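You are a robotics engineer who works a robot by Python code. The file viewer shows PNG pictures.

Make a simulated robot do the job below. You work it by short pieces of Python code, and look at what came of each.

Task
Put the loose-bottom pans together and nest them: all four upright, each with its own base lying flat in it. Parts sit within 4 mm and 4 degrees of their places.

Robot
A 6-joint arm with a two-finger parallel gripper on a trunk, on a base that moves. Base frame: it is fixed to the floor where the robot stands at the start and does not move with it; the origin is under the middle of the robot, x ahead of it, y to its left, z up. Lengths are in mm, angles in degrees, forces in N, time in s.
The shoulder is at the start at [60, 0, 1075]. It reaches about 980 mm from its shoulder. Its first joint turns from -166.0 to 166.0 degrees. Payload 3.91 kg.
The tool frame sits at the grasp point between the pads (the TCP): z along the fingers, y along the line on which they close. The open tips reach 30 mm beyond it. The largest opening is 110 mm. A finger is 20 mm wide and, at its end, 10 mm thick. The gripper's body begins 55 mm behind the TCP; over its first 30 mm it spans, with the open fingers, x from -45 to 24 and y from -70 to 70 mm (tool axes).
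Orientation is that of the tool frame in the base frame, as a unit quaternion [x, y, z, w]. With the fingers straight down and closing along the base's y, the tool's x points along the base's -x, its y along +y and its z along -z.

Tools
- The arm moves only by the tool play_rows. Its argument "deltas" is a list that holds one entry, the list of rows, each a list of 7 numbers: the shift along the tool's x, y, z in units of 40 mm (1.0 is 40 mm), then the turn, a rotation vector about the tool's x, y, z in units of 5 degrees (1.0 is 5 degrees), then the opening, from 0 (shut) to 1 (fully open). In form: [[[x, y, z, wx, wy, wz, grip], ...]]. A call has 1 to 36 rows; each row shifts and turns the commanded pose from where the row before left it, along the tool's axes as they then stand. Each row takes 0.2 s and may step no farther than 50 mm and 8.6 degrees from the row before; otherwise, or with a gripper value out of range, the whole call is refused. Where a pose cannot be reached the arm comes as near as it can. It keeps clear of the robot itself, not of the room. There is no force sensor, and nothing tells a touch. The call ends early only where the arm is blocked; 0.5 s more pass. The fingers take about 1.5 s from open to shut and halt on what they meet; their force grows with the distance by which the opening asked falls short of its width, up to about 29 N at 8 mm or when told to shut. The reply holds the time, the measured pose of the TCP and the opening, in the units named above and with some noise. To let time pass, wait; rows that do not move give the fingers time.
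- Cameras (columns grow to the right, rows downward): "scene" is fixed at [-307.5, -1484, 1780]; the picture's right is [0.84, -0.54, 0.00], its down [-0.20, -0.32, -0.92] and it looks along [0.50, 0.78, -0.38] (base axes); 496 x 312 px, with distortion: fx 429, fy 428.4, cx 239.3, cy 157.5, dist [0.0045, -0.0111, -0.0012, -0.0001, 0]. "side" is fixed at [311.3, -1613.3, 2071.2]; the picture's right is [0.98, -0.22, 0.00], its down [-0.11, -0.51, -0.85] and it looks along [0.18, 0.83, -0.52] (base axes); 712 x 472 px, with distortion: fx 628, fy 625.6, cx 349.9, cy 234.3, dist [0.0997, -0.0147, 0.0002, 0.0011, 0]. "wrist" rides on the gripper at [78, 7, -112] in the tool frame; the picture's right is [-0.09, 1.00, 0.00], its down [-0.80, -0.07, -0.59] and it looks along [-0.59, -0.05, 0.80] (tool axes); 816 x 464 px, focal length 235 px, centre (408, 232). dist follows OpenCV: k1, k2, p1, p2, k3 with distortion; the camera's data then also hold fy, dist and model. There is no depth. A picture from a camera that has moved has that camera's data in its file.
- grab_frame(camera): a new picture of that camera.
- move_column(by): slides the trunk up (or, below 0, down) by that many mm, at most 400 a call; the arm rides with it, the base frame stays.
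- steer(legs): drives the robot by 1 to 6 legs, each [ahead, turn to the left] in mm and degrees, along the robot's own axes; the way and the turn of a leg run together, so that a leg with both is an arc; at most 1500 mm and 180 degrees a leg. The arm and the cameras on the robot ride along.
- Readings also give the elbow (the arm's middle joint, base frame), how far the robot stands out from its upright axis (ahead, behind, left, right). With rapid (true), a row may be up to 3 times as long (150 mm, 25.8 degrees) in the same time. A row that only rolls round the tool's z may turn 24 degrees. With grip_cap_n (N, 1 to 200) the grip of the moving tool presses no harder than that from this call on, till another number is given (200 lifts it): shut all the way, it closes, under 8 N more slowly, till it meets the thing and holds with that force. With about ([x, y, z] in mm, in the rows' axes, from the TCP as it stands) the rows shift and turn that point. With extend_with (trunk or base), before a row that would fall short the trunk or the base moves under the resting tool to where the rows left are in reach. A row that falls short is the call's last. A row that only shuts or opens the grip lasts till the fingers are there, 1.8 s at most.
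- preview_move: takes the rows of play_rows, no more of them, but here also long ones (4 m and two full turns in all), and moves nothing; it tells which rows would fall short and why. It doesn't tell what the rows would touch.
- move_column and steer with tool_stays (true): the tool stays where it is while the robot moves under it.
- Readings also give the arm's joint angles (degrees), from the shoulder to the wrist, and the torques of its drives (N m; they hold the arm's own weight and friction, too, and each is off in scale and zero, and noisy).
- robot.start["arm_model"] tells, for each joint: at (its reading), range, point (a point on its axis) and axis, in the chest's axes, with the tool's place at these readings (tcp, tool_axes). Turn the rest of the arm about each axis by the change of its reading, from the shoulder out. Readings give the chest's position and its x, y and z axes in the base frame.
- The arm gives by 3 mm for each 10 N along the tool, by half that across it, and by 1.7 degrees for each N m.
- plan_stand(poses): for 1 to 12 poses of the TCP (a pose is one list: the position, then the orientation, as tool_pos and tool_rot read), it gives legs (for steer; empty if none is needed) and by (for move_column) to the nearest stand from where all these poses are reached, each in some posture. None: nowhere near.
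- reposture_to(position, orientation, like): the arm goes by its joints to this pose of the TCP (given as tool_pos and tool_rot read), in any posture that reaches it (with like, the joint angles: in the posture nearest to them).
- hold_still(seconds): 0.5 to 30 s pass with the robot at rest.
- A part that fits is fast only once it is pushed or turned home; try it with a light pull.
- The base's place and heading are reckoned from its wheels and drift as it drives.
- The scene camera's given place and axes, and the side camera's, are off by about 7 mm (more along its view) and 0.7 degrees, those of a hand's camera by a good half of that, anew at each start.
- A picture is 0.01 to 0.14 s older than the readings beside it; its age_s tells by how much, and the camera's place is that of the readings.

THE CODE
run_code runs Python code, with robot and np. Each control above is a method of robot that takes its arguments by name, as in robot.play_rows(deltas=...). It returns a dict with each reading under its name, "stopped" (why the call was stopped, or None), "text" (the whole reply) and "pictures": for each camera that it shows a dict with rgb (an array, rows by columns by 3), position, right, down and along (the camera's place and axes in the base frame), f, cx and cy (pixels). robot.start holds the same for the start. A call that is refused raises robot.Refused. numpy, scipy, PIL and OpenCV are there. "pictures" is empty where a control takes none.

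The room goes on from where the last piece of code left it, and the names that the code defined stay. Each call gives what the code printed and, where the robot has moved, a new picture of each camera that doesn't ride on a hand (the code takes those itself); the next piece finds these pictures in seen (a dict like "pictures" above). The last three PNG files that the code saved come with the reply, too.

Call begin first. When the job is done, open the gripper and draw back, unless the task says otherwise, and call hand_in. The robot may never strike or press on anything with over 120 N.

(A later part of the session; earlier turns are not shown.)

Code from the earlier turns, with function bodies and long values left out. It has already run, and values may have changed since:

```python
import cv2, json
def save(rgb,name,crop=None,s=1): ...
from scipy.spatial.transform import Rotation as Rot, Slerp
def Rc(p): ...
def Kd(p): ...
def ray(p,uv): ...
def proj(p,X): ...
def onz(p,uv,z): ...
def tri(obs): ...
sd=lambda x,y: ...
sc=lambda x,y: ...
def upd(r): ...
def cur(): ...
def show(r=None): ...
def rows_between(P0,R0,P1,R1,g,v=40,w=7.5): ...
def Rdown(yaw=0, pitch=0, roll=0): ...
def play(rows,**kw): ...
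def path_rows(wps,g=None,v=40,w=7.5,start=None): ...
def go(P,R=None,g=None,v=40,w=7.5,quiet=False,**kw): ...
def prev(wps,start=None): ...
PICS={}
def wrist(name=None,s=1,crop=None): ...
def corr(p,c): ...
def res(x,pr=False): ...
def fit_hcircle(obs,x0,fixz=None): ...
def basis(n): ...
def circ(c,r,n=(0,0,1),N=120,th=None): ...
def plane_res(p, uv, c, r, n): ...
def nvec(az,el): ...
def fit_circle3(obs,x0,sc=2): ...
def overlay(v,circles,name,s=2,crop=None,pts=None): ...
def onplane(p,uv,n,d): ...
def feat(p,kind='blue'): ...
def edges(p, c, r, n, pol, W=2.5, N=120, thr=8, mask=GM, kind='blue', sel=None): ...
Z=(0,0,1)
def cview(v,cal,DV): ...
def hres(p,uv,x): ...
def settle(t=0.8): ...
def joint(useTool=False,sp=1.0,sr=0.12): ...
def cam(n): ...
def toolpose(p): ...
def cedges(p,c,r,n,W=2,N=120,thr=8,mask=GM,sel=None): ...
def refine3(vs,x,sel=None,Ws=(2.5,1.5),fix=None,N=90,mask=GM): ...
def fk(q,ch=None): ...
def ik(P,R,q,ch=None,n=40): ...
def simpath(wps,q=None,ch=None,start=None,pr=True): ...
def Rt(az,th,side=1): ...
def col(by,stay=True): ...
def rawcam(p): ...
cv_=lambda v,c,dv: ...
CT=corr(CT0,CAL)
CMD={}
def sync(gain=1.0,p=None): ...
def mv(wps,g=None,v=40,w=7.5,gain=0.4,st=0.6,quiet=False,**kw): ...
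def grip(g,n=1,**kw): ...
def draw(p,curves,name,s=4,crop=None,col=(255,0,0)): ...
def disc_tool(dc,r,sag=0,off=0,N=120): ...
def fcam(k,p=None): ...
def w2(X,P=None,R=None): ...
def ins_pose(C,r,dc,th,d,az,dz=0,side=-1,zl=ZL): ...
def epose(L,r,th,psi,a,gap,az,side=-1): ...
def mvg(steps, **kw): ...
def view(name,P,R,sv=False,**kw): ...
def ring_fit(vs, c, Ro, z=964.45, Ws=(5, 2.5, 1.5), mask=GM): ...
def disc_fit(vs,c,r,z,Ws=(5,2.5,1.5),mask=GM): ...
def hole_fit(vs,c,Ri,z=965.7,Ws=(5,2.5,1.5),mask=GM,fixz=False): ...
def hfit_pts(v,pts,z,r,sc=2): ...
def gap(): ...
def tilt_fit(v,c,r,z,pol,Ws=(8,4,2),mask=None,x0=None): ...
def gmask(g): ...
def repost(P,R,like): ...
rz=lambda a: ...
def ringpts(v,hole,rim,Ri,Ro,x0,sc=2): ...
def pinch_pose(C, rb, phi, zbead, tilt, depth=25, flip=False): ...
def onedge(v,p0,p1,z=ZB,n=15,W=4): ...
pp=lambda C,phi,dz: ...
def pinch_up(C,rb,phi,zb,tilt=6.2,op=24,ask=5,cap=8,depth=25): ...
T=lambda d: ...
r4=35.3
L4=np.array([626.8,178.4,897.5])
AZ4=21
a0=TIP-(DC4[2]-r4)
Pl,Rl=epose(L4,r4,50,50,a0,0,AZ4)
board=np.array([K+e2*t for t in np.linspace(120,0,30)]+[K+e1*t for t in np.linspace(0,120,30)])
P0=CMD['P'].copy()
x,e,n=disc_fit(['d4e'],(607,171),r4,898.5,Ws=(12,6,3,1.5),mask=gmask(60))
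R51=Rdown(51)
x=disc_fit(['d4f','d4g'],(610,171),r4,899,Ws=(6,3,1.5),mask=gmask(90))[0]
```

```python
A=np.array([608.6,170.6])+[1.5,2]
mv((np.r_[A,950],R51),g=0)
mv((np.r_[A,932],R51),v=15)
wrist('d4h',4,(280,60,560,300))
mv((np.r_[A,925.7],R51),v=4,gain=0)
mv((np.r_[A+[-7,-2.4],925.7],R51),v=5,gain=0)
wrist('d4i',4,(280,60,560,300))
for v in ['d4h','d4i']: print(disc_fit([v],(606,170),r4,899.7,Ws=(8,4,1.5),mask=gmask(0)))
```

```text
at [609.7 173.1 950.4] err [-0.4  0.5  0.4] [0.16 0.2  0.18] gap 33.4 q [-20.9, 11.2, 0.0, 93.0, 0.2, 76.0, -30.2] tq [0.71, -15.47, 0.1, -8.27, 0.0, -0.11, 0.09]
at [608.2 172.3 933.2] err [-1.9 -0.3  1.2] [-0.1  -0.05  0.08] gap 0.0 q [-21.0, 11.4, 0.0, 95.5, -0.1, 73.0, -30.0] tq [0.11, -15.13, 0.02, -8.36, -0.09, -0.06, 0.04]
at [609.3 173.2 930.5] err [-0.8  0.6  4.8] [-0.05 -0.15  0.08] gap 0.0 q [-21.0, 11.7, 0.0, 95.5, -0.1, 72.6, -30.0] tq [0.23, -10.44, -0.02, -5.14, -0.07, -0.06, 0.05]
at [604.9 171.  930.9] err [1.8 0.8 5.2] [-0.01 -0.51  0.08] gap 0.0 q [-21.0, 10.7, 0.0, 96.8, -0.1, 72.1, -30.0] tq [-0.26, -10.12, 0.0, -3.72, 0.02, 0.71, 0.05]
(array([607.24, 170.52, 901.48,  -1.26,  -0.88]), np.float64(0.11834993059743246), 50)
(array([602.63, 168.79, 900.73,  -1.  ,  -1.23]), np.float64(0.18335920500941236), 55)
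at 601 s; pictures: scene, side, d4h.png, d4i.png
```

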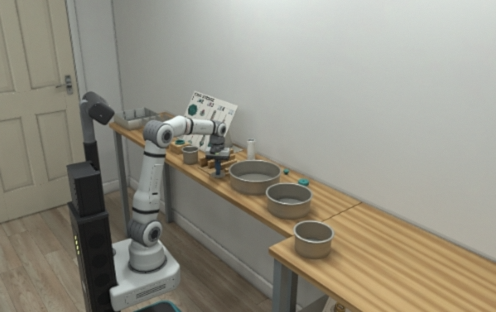

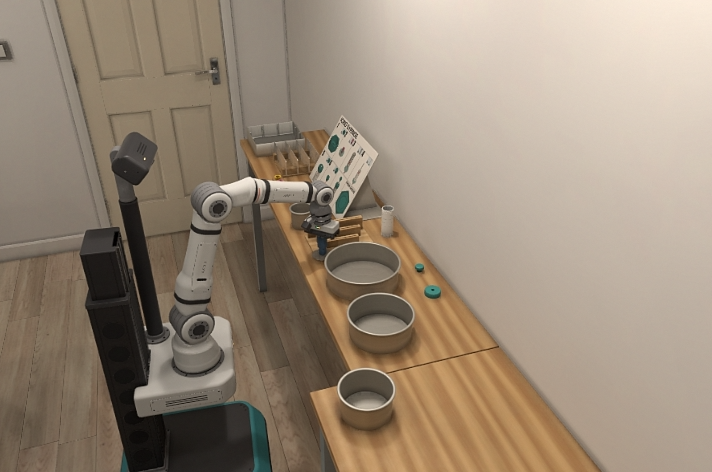

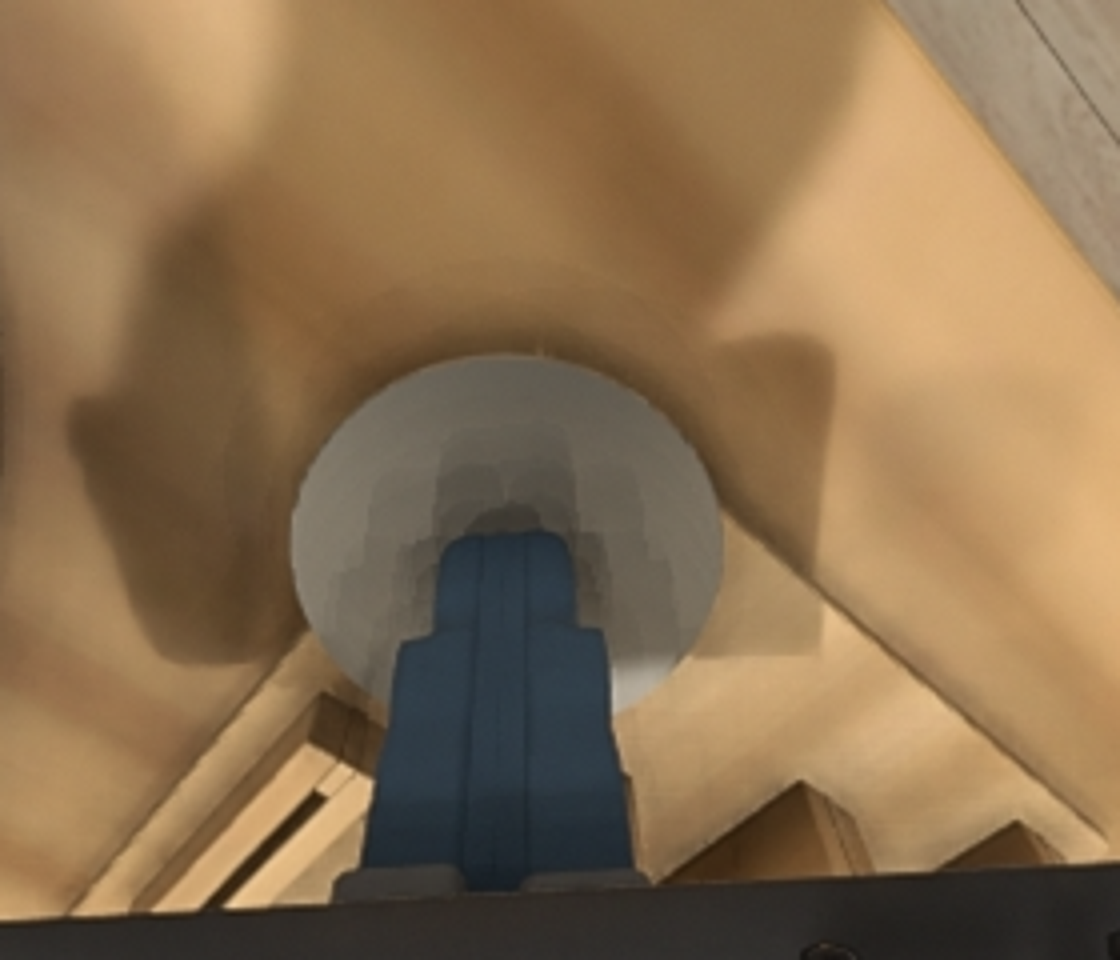

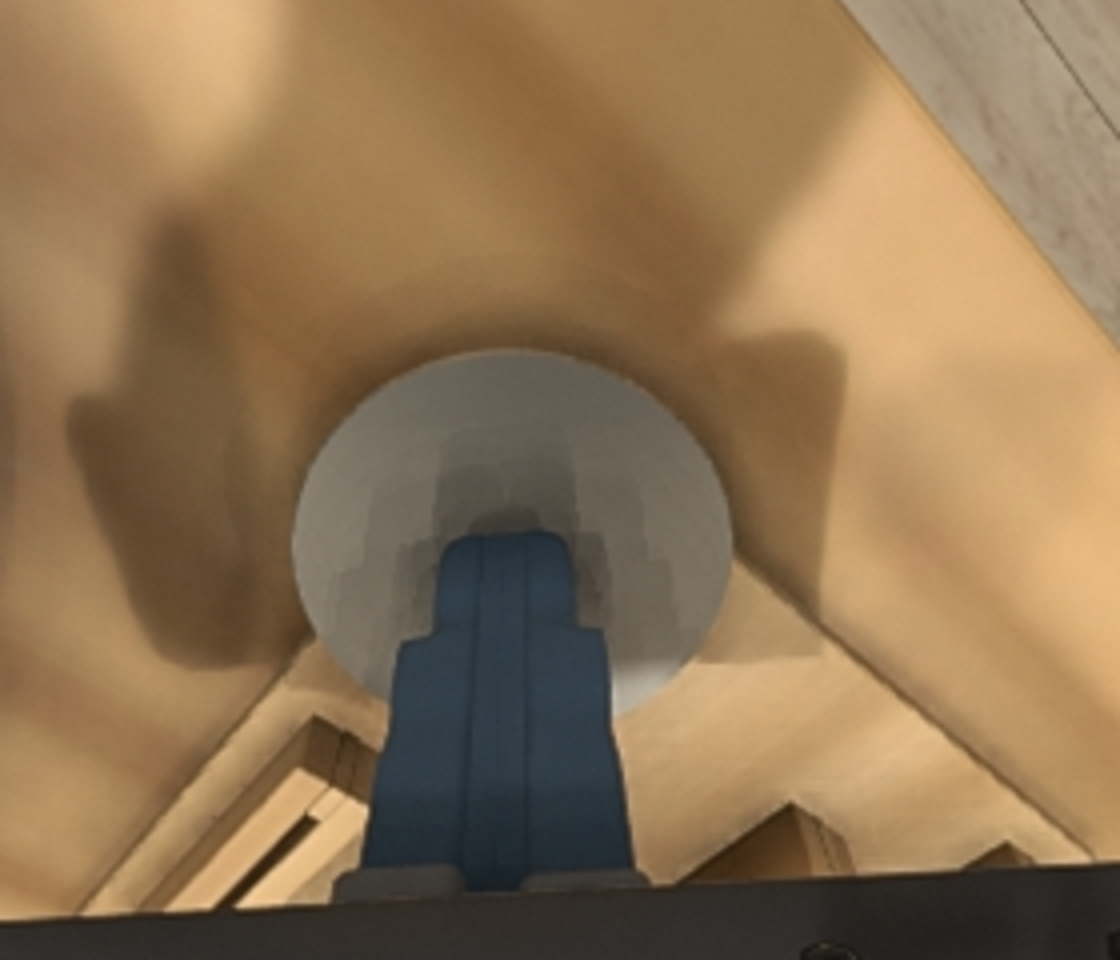

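```python
mv((np.r_[A+[-7,-2.4],928.7],R51),v=5,gain=0)
mv((np.r_[A+[-15.5,-5.2],928.7],R51),v=5,gain=0)
mv((np.r_[A+[-15.0,-5.0],945],R51),v=10,gain=0)
grip(86/110,n=1)
view('d4j',np.array([594.,165.7,945]),R51,g=86/110)
x,e,n=disc_fit(['d4j'],(594,166),r4,900.7,Ws=(8,4,1.5),mask=gmask(86));print(x,e,n,gap())
overlay('d4j',[(x[:3],r4,(np.radians(x[3]),np.radians(x[4]),1))],'o.png',3,(250,50,600,320),pts=board)
```

```text
at [603.5 170.5 929.8] err [0.4 0.3 1.1] [-0.16 -0.2   0.08] gap 0.0 q [-21.0, 10.7, 0.0, 96.8, -0.1, 72.3, -30.0] tq [-0.07, -11.91, 0.05, -5.76, -0.03, 0.4, 0.05]
at [596.  168.6 928.5] err [ 1.4  1.2 -0.2] [-0.16 -0.2   0.08] gap 0.0 q [-21.2, 9.5, 0.0, 98.3, -0.1, 71.9, -29.9] tq [0.03, -11.88, 0.05, -5.86, -0.01, 0.34, 0.07]
at [595.8 167.6 943.6] err [ 0.7  0.  -1.4] [-0.21 -0.1   0.08] gap 0.0 q [-21.1, 9.2, 0.0, 96.6, -0.1, 74.3, -30.0] tq [0.25, -14.22, 0.11, -8.38, -0.08, -0.07, 0.07]
gap 85.7 pos [596.1 167.7 943.7] None
[593.72 165.58 901.17  -0.2   -0.16] 0.10447659783395824 80 85.7
at 608 s; pictures: scene, side, o.png
```

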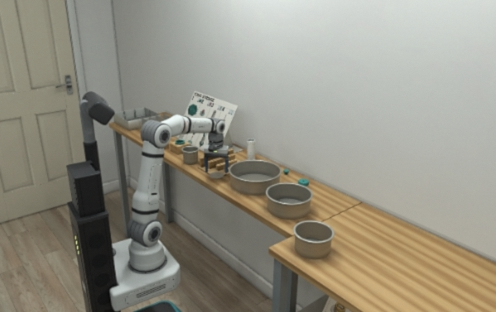

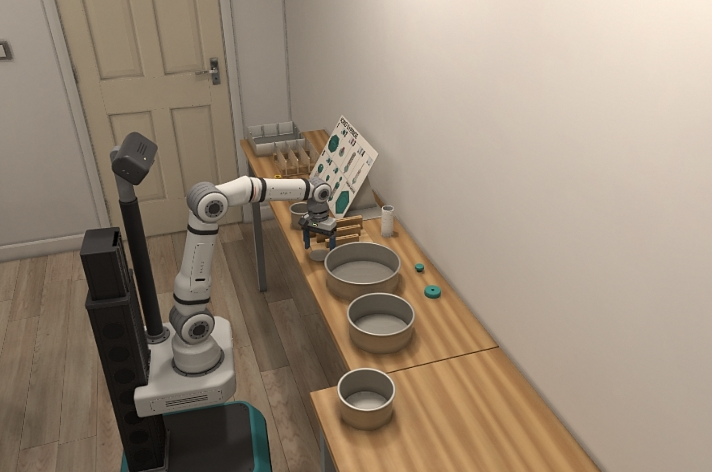

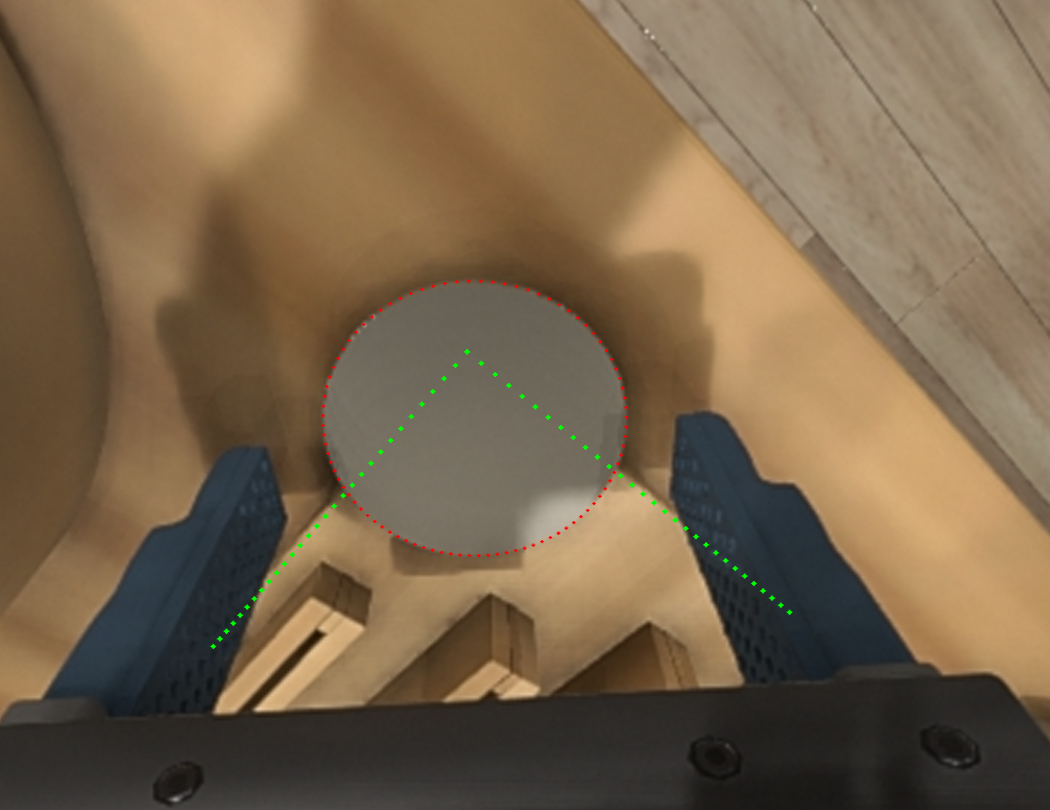

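```python
C4d=np.array([593.7,165.6])
mv((np.r_[C4d,934],R51),v=12)
mv((np.r_[C4d,924.5],R51),v=6)
grip(76/110,n=3,grip_cap_n=6)
grip(67/110,n=6)
wrist('d4k',4,(260,60,560,320))
x,e,n=disc_fit(['d4k'],(594,166),r4,900.7,Ws=(6,3,1.5),mask=gmask(70));P,R=toolpose(PICS['d4k']);print(x,e,n,'in tool',R.T@(x[:3]-P))
```

```text
at [594.5 167.1 934.1] err [0.8 1.5 0.1] [-0.26  0.    0.08] gap 85.7 q [-21.0, 9.1, 0.0, 98.2, -0.1, 72.7, -30.1] tq [0.18, -14.26, -0.02, -8.35, -0.07, -0.05, 0.05]
at [594.  164.6 925.7] err [ 0.3 -1.   1.2] [-0.26  0.    0.08] gap 85.7 q [-20.9, 9.3, 0.0, 99.4, -0.1, 71.3, -30.2] tq [0.05, -14.19, 0.13, -8.35, -0.07, -0.04, 0.06]
gap 76.0 pos [594.3 164.7 926.1] None
gap 70.6 pos [594.5 164.8 925.8] None
[594.55 165.05 900.84  -0.85  -0.89] 0.10106815696851279 52 in tool [-0.3  -0.23 24.29]
at 616 s; pictures: scene, side, d4k.png
```

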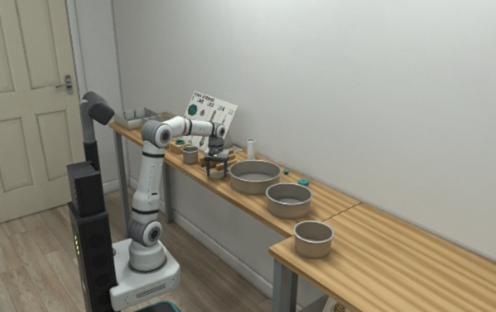

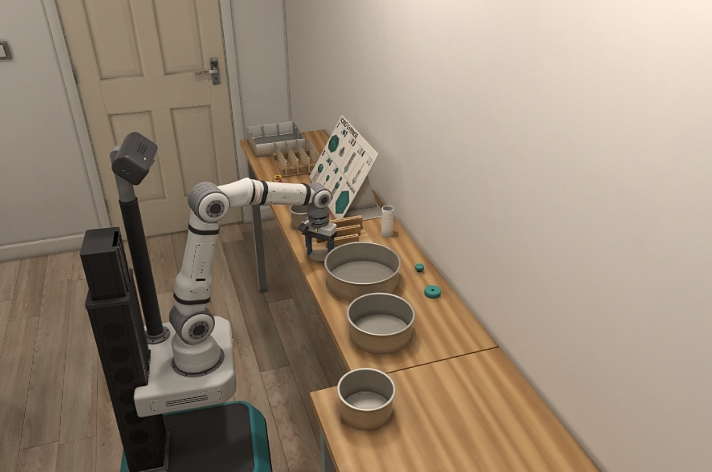

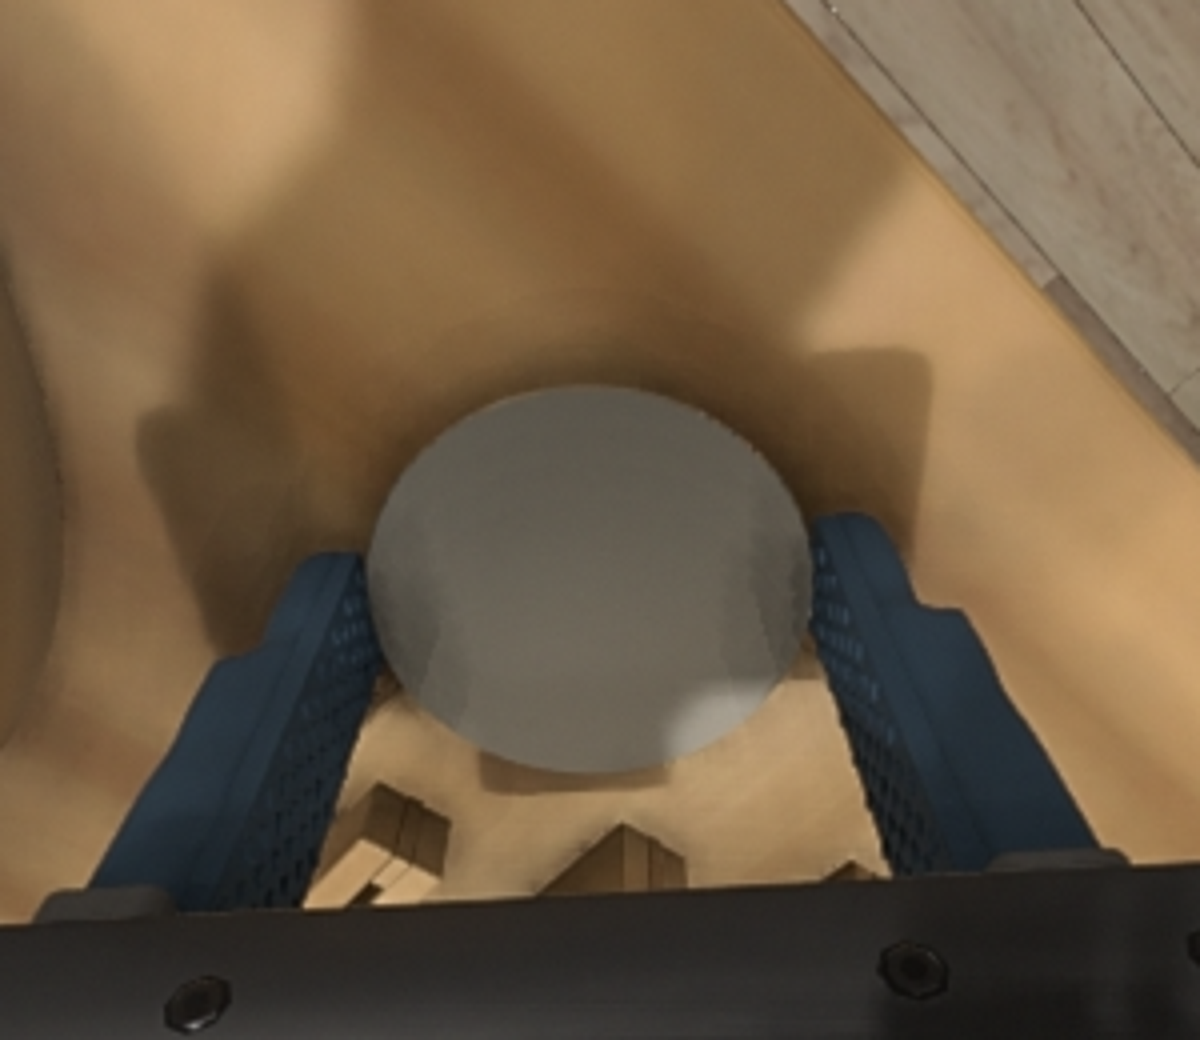

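```python
mv((np.r_[C4d,940],R51),v=8,gain=0)
wrist('d4l',4,(260,60,560,320))
def intool(v,g=70):
    P,R=toolpose(PICS[v]);c=P+R@np.array([0,0,24.3])
    x,e,n=disc_fit([v],c[:2],r4,c[2],Ws=(4,2.5,1.5),mask=gmask(g));print(x,e,n,'in tool',R.T@(x[:3]-P));return x
intool('d4l');print(gap())
R0=Rdown(6)
simpath([(np.r_[C4d,1030],R51),(np.array([560,280,1030.]),R0),(np.array([567,392.4,1030.]),R0),(np.array([567,392.4,997.]),R0)]);
```

```text
at [592.7 165.9 938.8] err [-1.   0.3 -1.2] [ 0.2  -0.16 -0.43] gap 70.6 q [-20.8, 8.7, 0.0, 97.9, 0.2, 73.1, -29.9] tq [0.18, -13.81, -0.09, -8.39, -0.08, -0.08, 0.06]
[593.5  165.36 915.29  -1.15  -0.84] 0.10527959641926209 45 in tool [ 0.05 -0.18 23.5 ]
70.6
[ 594.  166. 1030.] q [-21.   8.   0.  85.   0.  87. -30.] maxstep 3.6 err 0.0 min|q6| 77  elbow [ 247.   33. 1215.]
[ 560.  280. 1030.] q [-35.  12.   0.  80.   0.  88.  29.] maxstep 5.4 err 0.0 min|q6| 87  elbow [ 256.   67. 1208.]
[ 567.  392. 1030.] q [-44.  24.   0.  62.   0.  94.  38.] maxstep 4.4 err 0.0 min|q6| 89  elbow [ 303.  138. 1173.]
[567. 392. 997.] q [-44.  24.   0.  68.   0.  88.  38.] maxstep 6.2 err 0.0 min|q6| 88  elbow [ 300.  135. 1176.]
at 617 s; pictures: scene, side, d4l.png
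```

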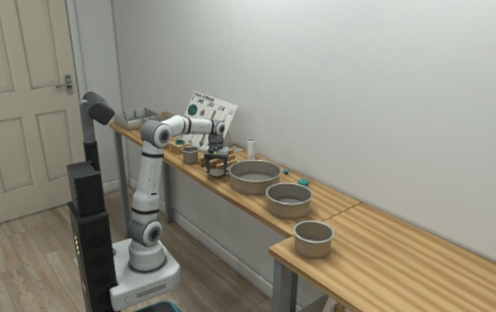

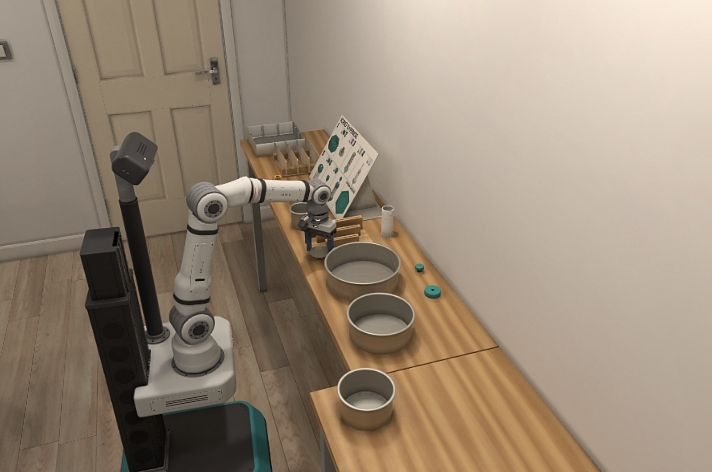

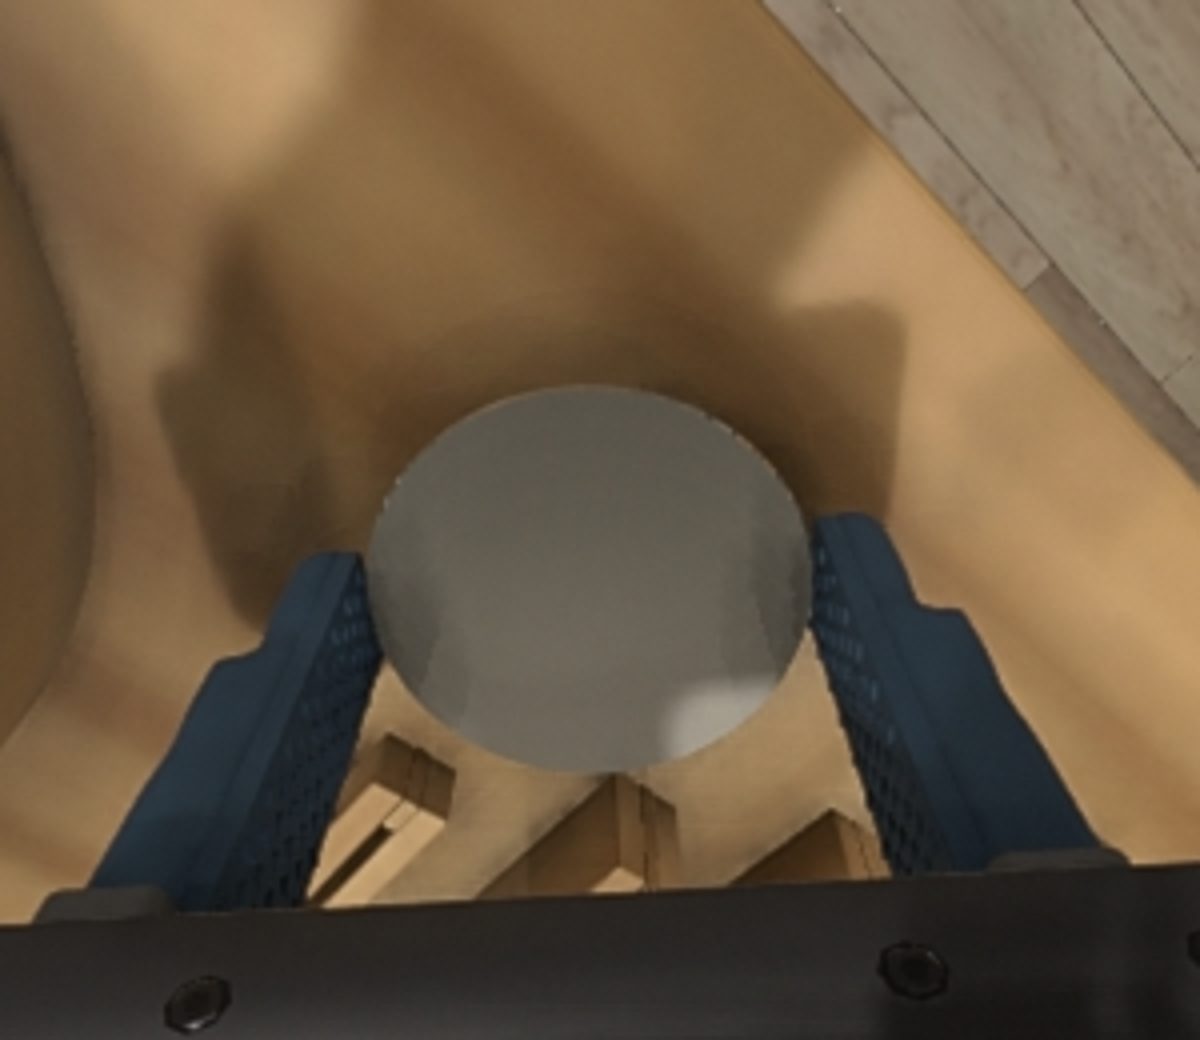

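```python
mv([(np.r_[C4d,1030],R51),(np.array([560,280,1030.]),R0)],v=40,w=6)
assert 69<gap()<72
view('r4a',np.array([567,350,1030.]),R0,v=30)
view('r4b',np.array([567,392.4,1030.]),R0,v=20)
dm=gmask(70).copy();cv2.fillConvexPoly(dm,cv2.convexHull(proj(CT,circ(np.array([0,0,24.]),r4+1.5)).astype(np.int32)),1)
for vs in(['r4a'],['r4b'],['r4a','r4b']):
    print(ring_fit(vs,(567,392.4),44.8,mask=dm),hole_fit(vs,(567,392.4),38.1,mask=dm))
x=ring_fit(['r4a','r4b'],(567,392.4),44.8,mask=dm)[0]
overlay('r4b',[(x,44.8,Z),(x,39.35,Z)],'o.png',4,(260,40,560,320));intool('r4b');print(gap())
```

```text
at [ 560.9  279.7 1029.2] err [ 0.9 -0.3 -0.8] [ 0.11  0.01 -0.16] gap 70.6 q [-34.9, 11.5, 0.0, 80.3, 0.2, 88.0, 29.0] tq [0.36, -15.25, 0.12, -8.39, -0.05, -0.06, 0.02]
(array([567.62, 393.67, 963.13]), np.float64(0.35159678774612735), 76) (array([566.82, 393.65, 965.84]), np.float64(0.3340444528712993), 43)
(array([564.96, 394.52, 976.68]), np.float64(0.4723167865687797), 38) (array([567.47, 392.87, 962.95]), np.float64(0.09776374405522373), 22)
(array([567.22, 392.94, 964.73]), np.float64(0.3743970967834469), 101) (array([566.61, 393.06, 966.97]), np.float64(0.17977540715249563), 60)
[ 567.19  391.54 1006.06   -0.91   -0.42] 0.07164227206267614 43 in tool [ 0.15 -0.24 23.4 ]
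70.6
at 624 s; pictures: scene, side, o.png
```

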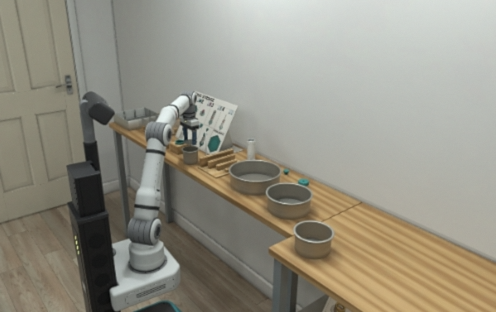

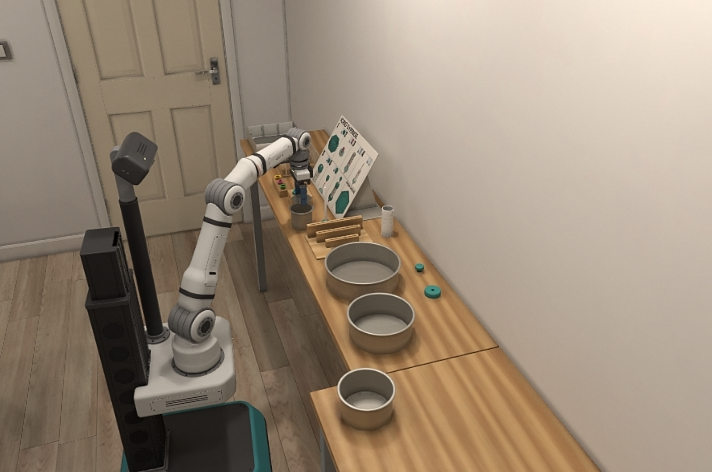

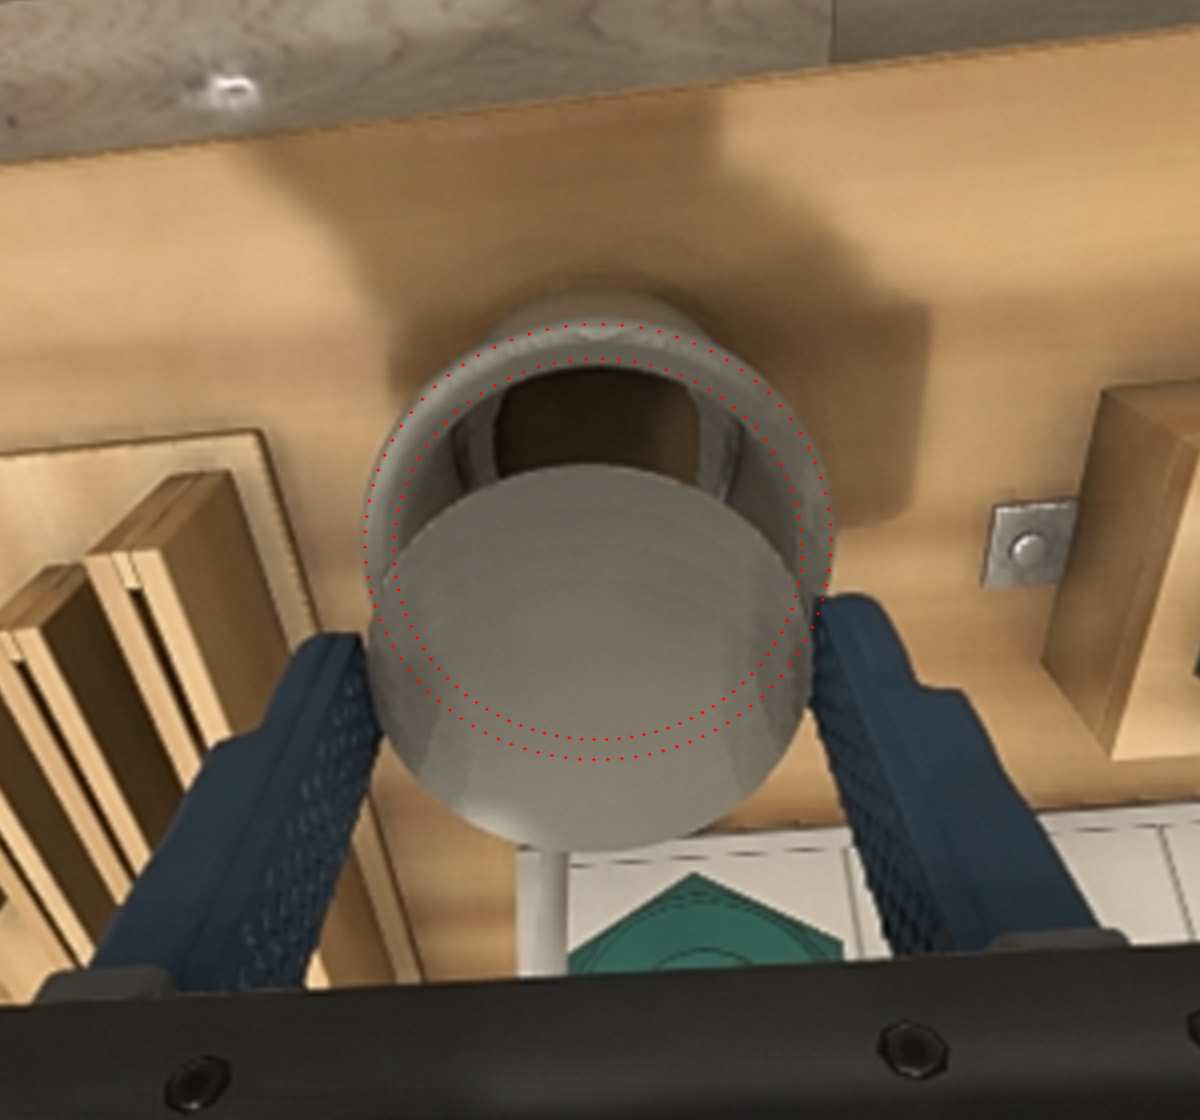

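```python
c4=np.array([567.0,392.9])
mv((np.r_[c4,1008],R0),v=12)
mv((np.r_[c4,997.5],R0),v=6)
def chk4(name):
    settle(0.5);wrist(name);P,R=toolpose(PICS[name])
    h=hole_fit([name],c4,38.1,Ws=(3,2,1.5),mask=dm,fixz=True);print('hole',h,'tool',P,'hole in tool',R.T@(h[0]-P),np.degrees(Rot.from_matrix(R@R0.T).as_rotvec()))
    overlay(name,[(np.r_[P[:2],964.45],44.8,Z),(np.r_[P[:2],965.2],38.1,Z)],'o.png',5,(290,100,530,290))
chk4('r4c');save(PICS['r4c']['rgb'],'w.png',(290,100,530,290),5)
```

```text
at [ 566.9  391.9 1009.2] err [-0.1 -1.   1.2] [ 0.11  0.01 -0.16] gap 70.6 q [-43.9, 23.7, 0.0, 66.3, 0.1, 89.8, 38.0] tq [0.14, -19.7, 0.04, -8.54, -0.05, -0.05, 0.04]
at [568.  393.6 997.1] err [ 1.   0.7 -0.4] [ 0.11  0.01 -0.16] gap 70.6 q [-43.9, 23.5, 0.0, 68.1, 0.1, 88.1, 38.0] tq [0.11, -19.71, -0.05, -8.58, -0.04, -0.06, 0.06]
hole (array([566.74, 394.05, 965.7 ]), np.float64(0.10075345444575454), 16) tool [567.22 393.95 996.96] hole in tool [ 0.49  0.03 31.26] [ 0.22 -0.01 -0.06]
at 627 s; pictures: scene, side, r4c.png, o.png, w.png
```

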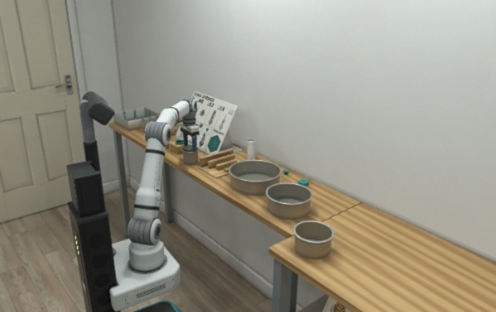

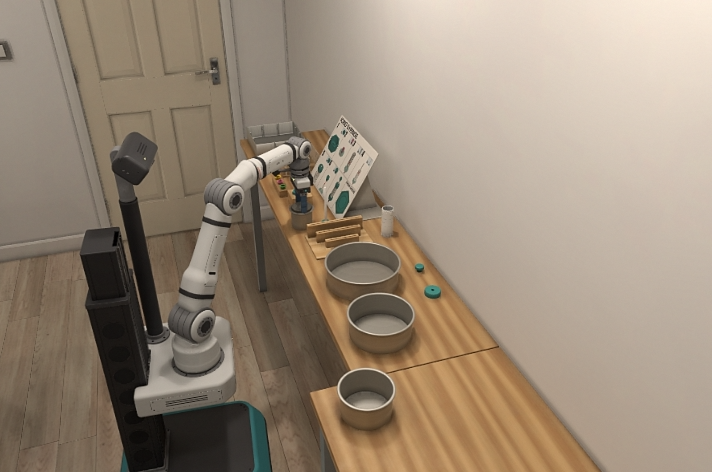

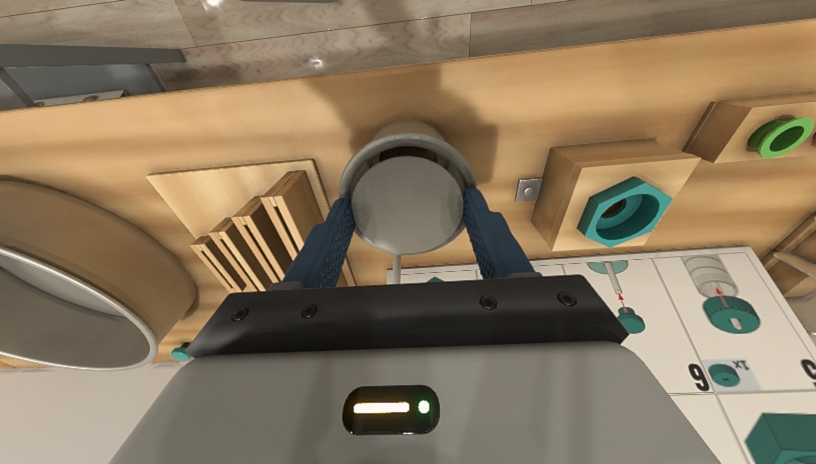

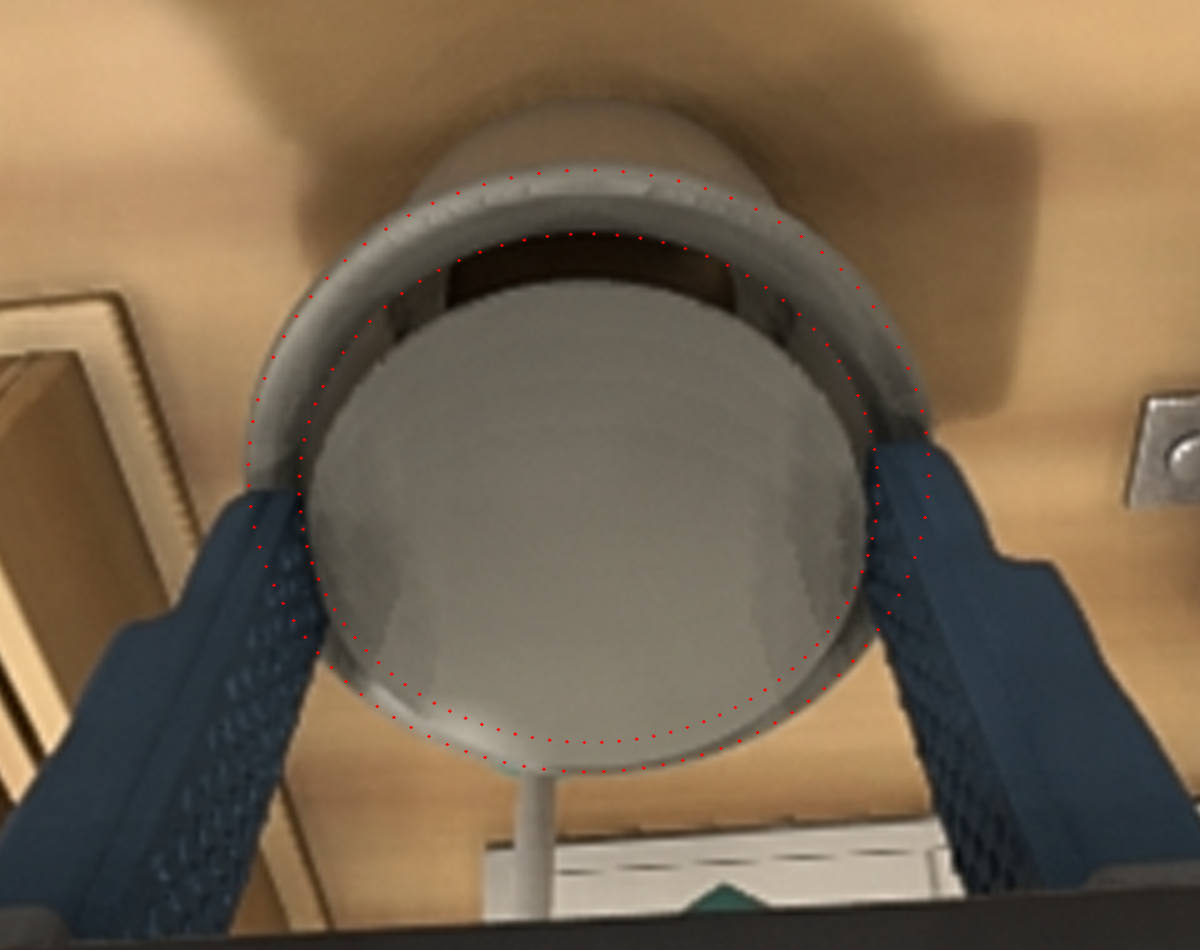

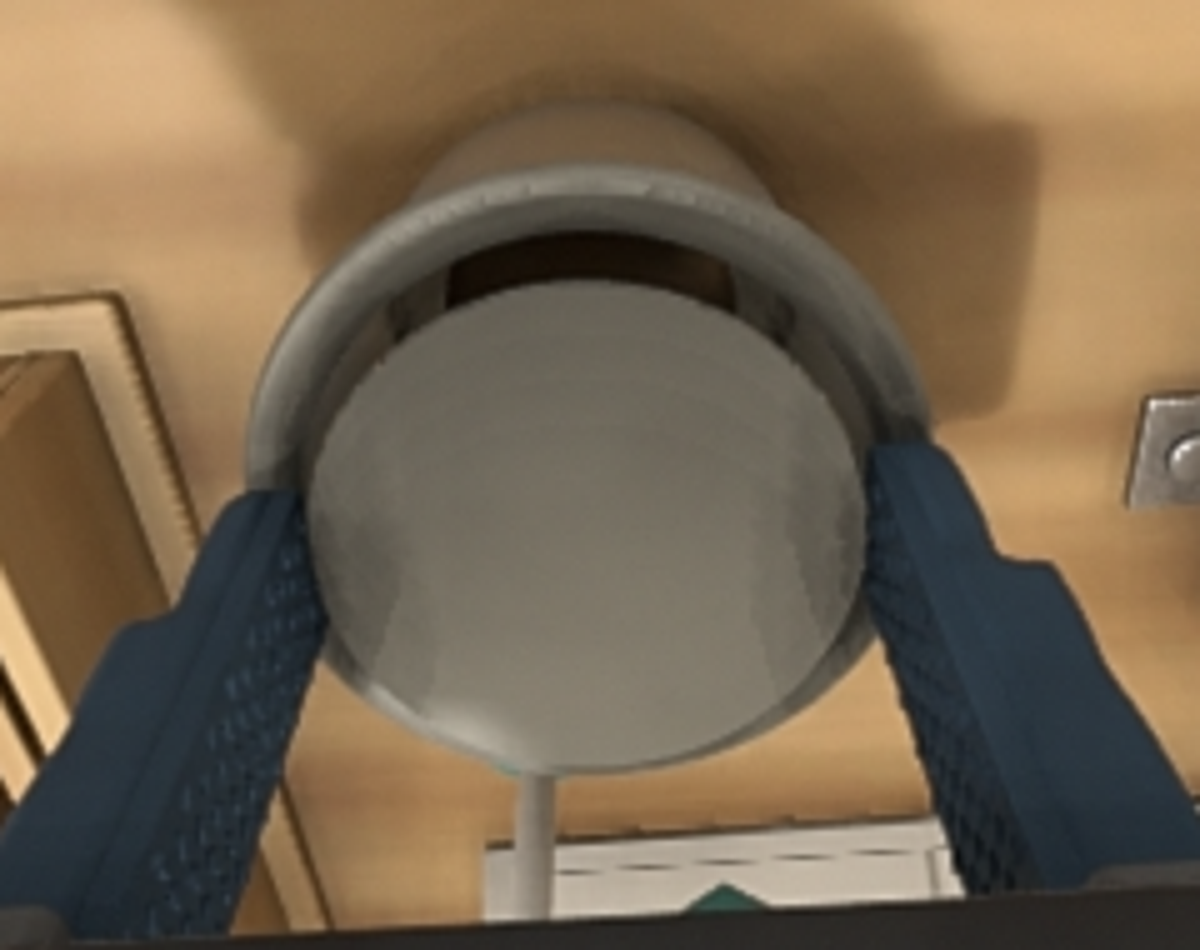

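```python
grip(90/110,n=3,grip_cap_n=10)
mv((np.r_[c4,1030],R0),v=20)
view('r4d',np.array([600.,396,1040.]),Rdown(6,0,0),v=25)
save(PICS['r4d']['rgb'],'w.png',(290,30,530,250),5)
```

```text
gap 89.6 pos [568.1 393.7 996.9] None
at [ 566.4  394.4 1028.9] err [-0.6  1.5 -1.1] [ 0.11  0.01 -0.16] gap 89.6 q [-44.0, 24.2, 0.0, 62.2, 0.1, 93.4, 38.1] tq [0.27, -19.57, 0.17, -8.35, -0.05, -0.08, 0.04]
at 632 s; pictures: scene, side, w.png
```

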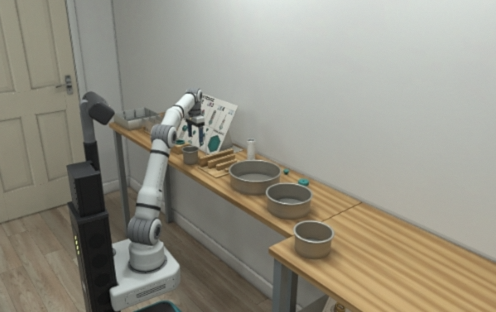

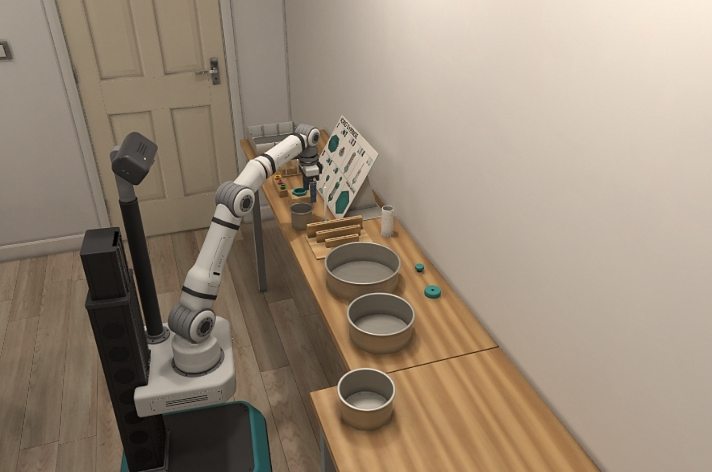

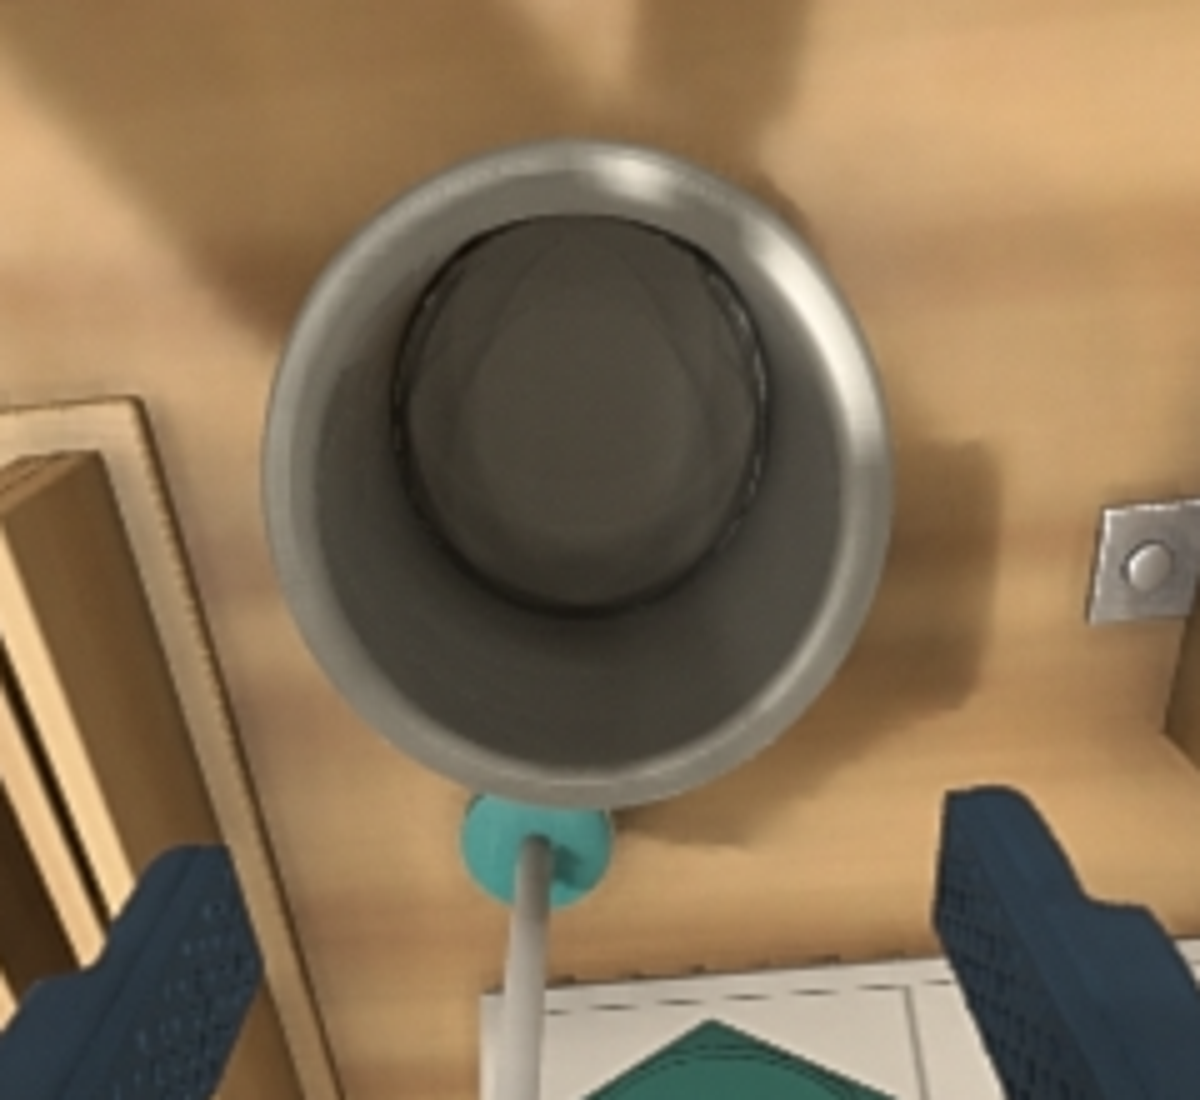

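```python
view('r4e',np.array([610.,380,1075.]),Rdown(6,0,0),v=25)
m=gmask(90)
for vs in(['r4d'],['r4e'],['r4d','r4e']):
    print(ring_fit(vs,c4,44.8,mask=m),disc_fit(vs,c4,r4,894.5,Ws=(2,1.5,1.2),mask=m))
x=ring_fit(['r4d','r4e'],c4,44.8,mask=m)[0]
overlay('r4d',[(np.r_[x[:2],894.5],r4,Z)],'o.png',8,(340,50,470,190))
overlay('r4e',[(np.r_[x[:2],894.5],r4,Z)],'o2.png',8,(360,50,490,190))
im=np.clip(PICS['r4e']['rgb'].astype(float)*2,0,255).astype(np.uint8);save(im,'w.png',(360,50,490,190),8)
```

```text
(array([567.59, 393.5 , 963.96]), np.float64(0.38221980866795624), 108) (array([568.  , 393.25, 898.31,  11.64,  -1.28]), np.float64(0.19340829943997212), 33)
(array([567.06, 393.25, 966.92]), np.float64(0.48719192201581685), 140) (array([566.82, 394.26, 892.86,   8.78,   1.01]), np.float64(0.22059569416621916), 58)
(array([567.32, 393.43, 965.35]), np.float64(0.6190693380971427), 242) (array([566.8 , 393.77, 897.14,  10.63,   3.91]), np.float64(0.22576674109816408), 74)
at 633 s; pictures: scene, side, o.png, o2.png, w.png
```

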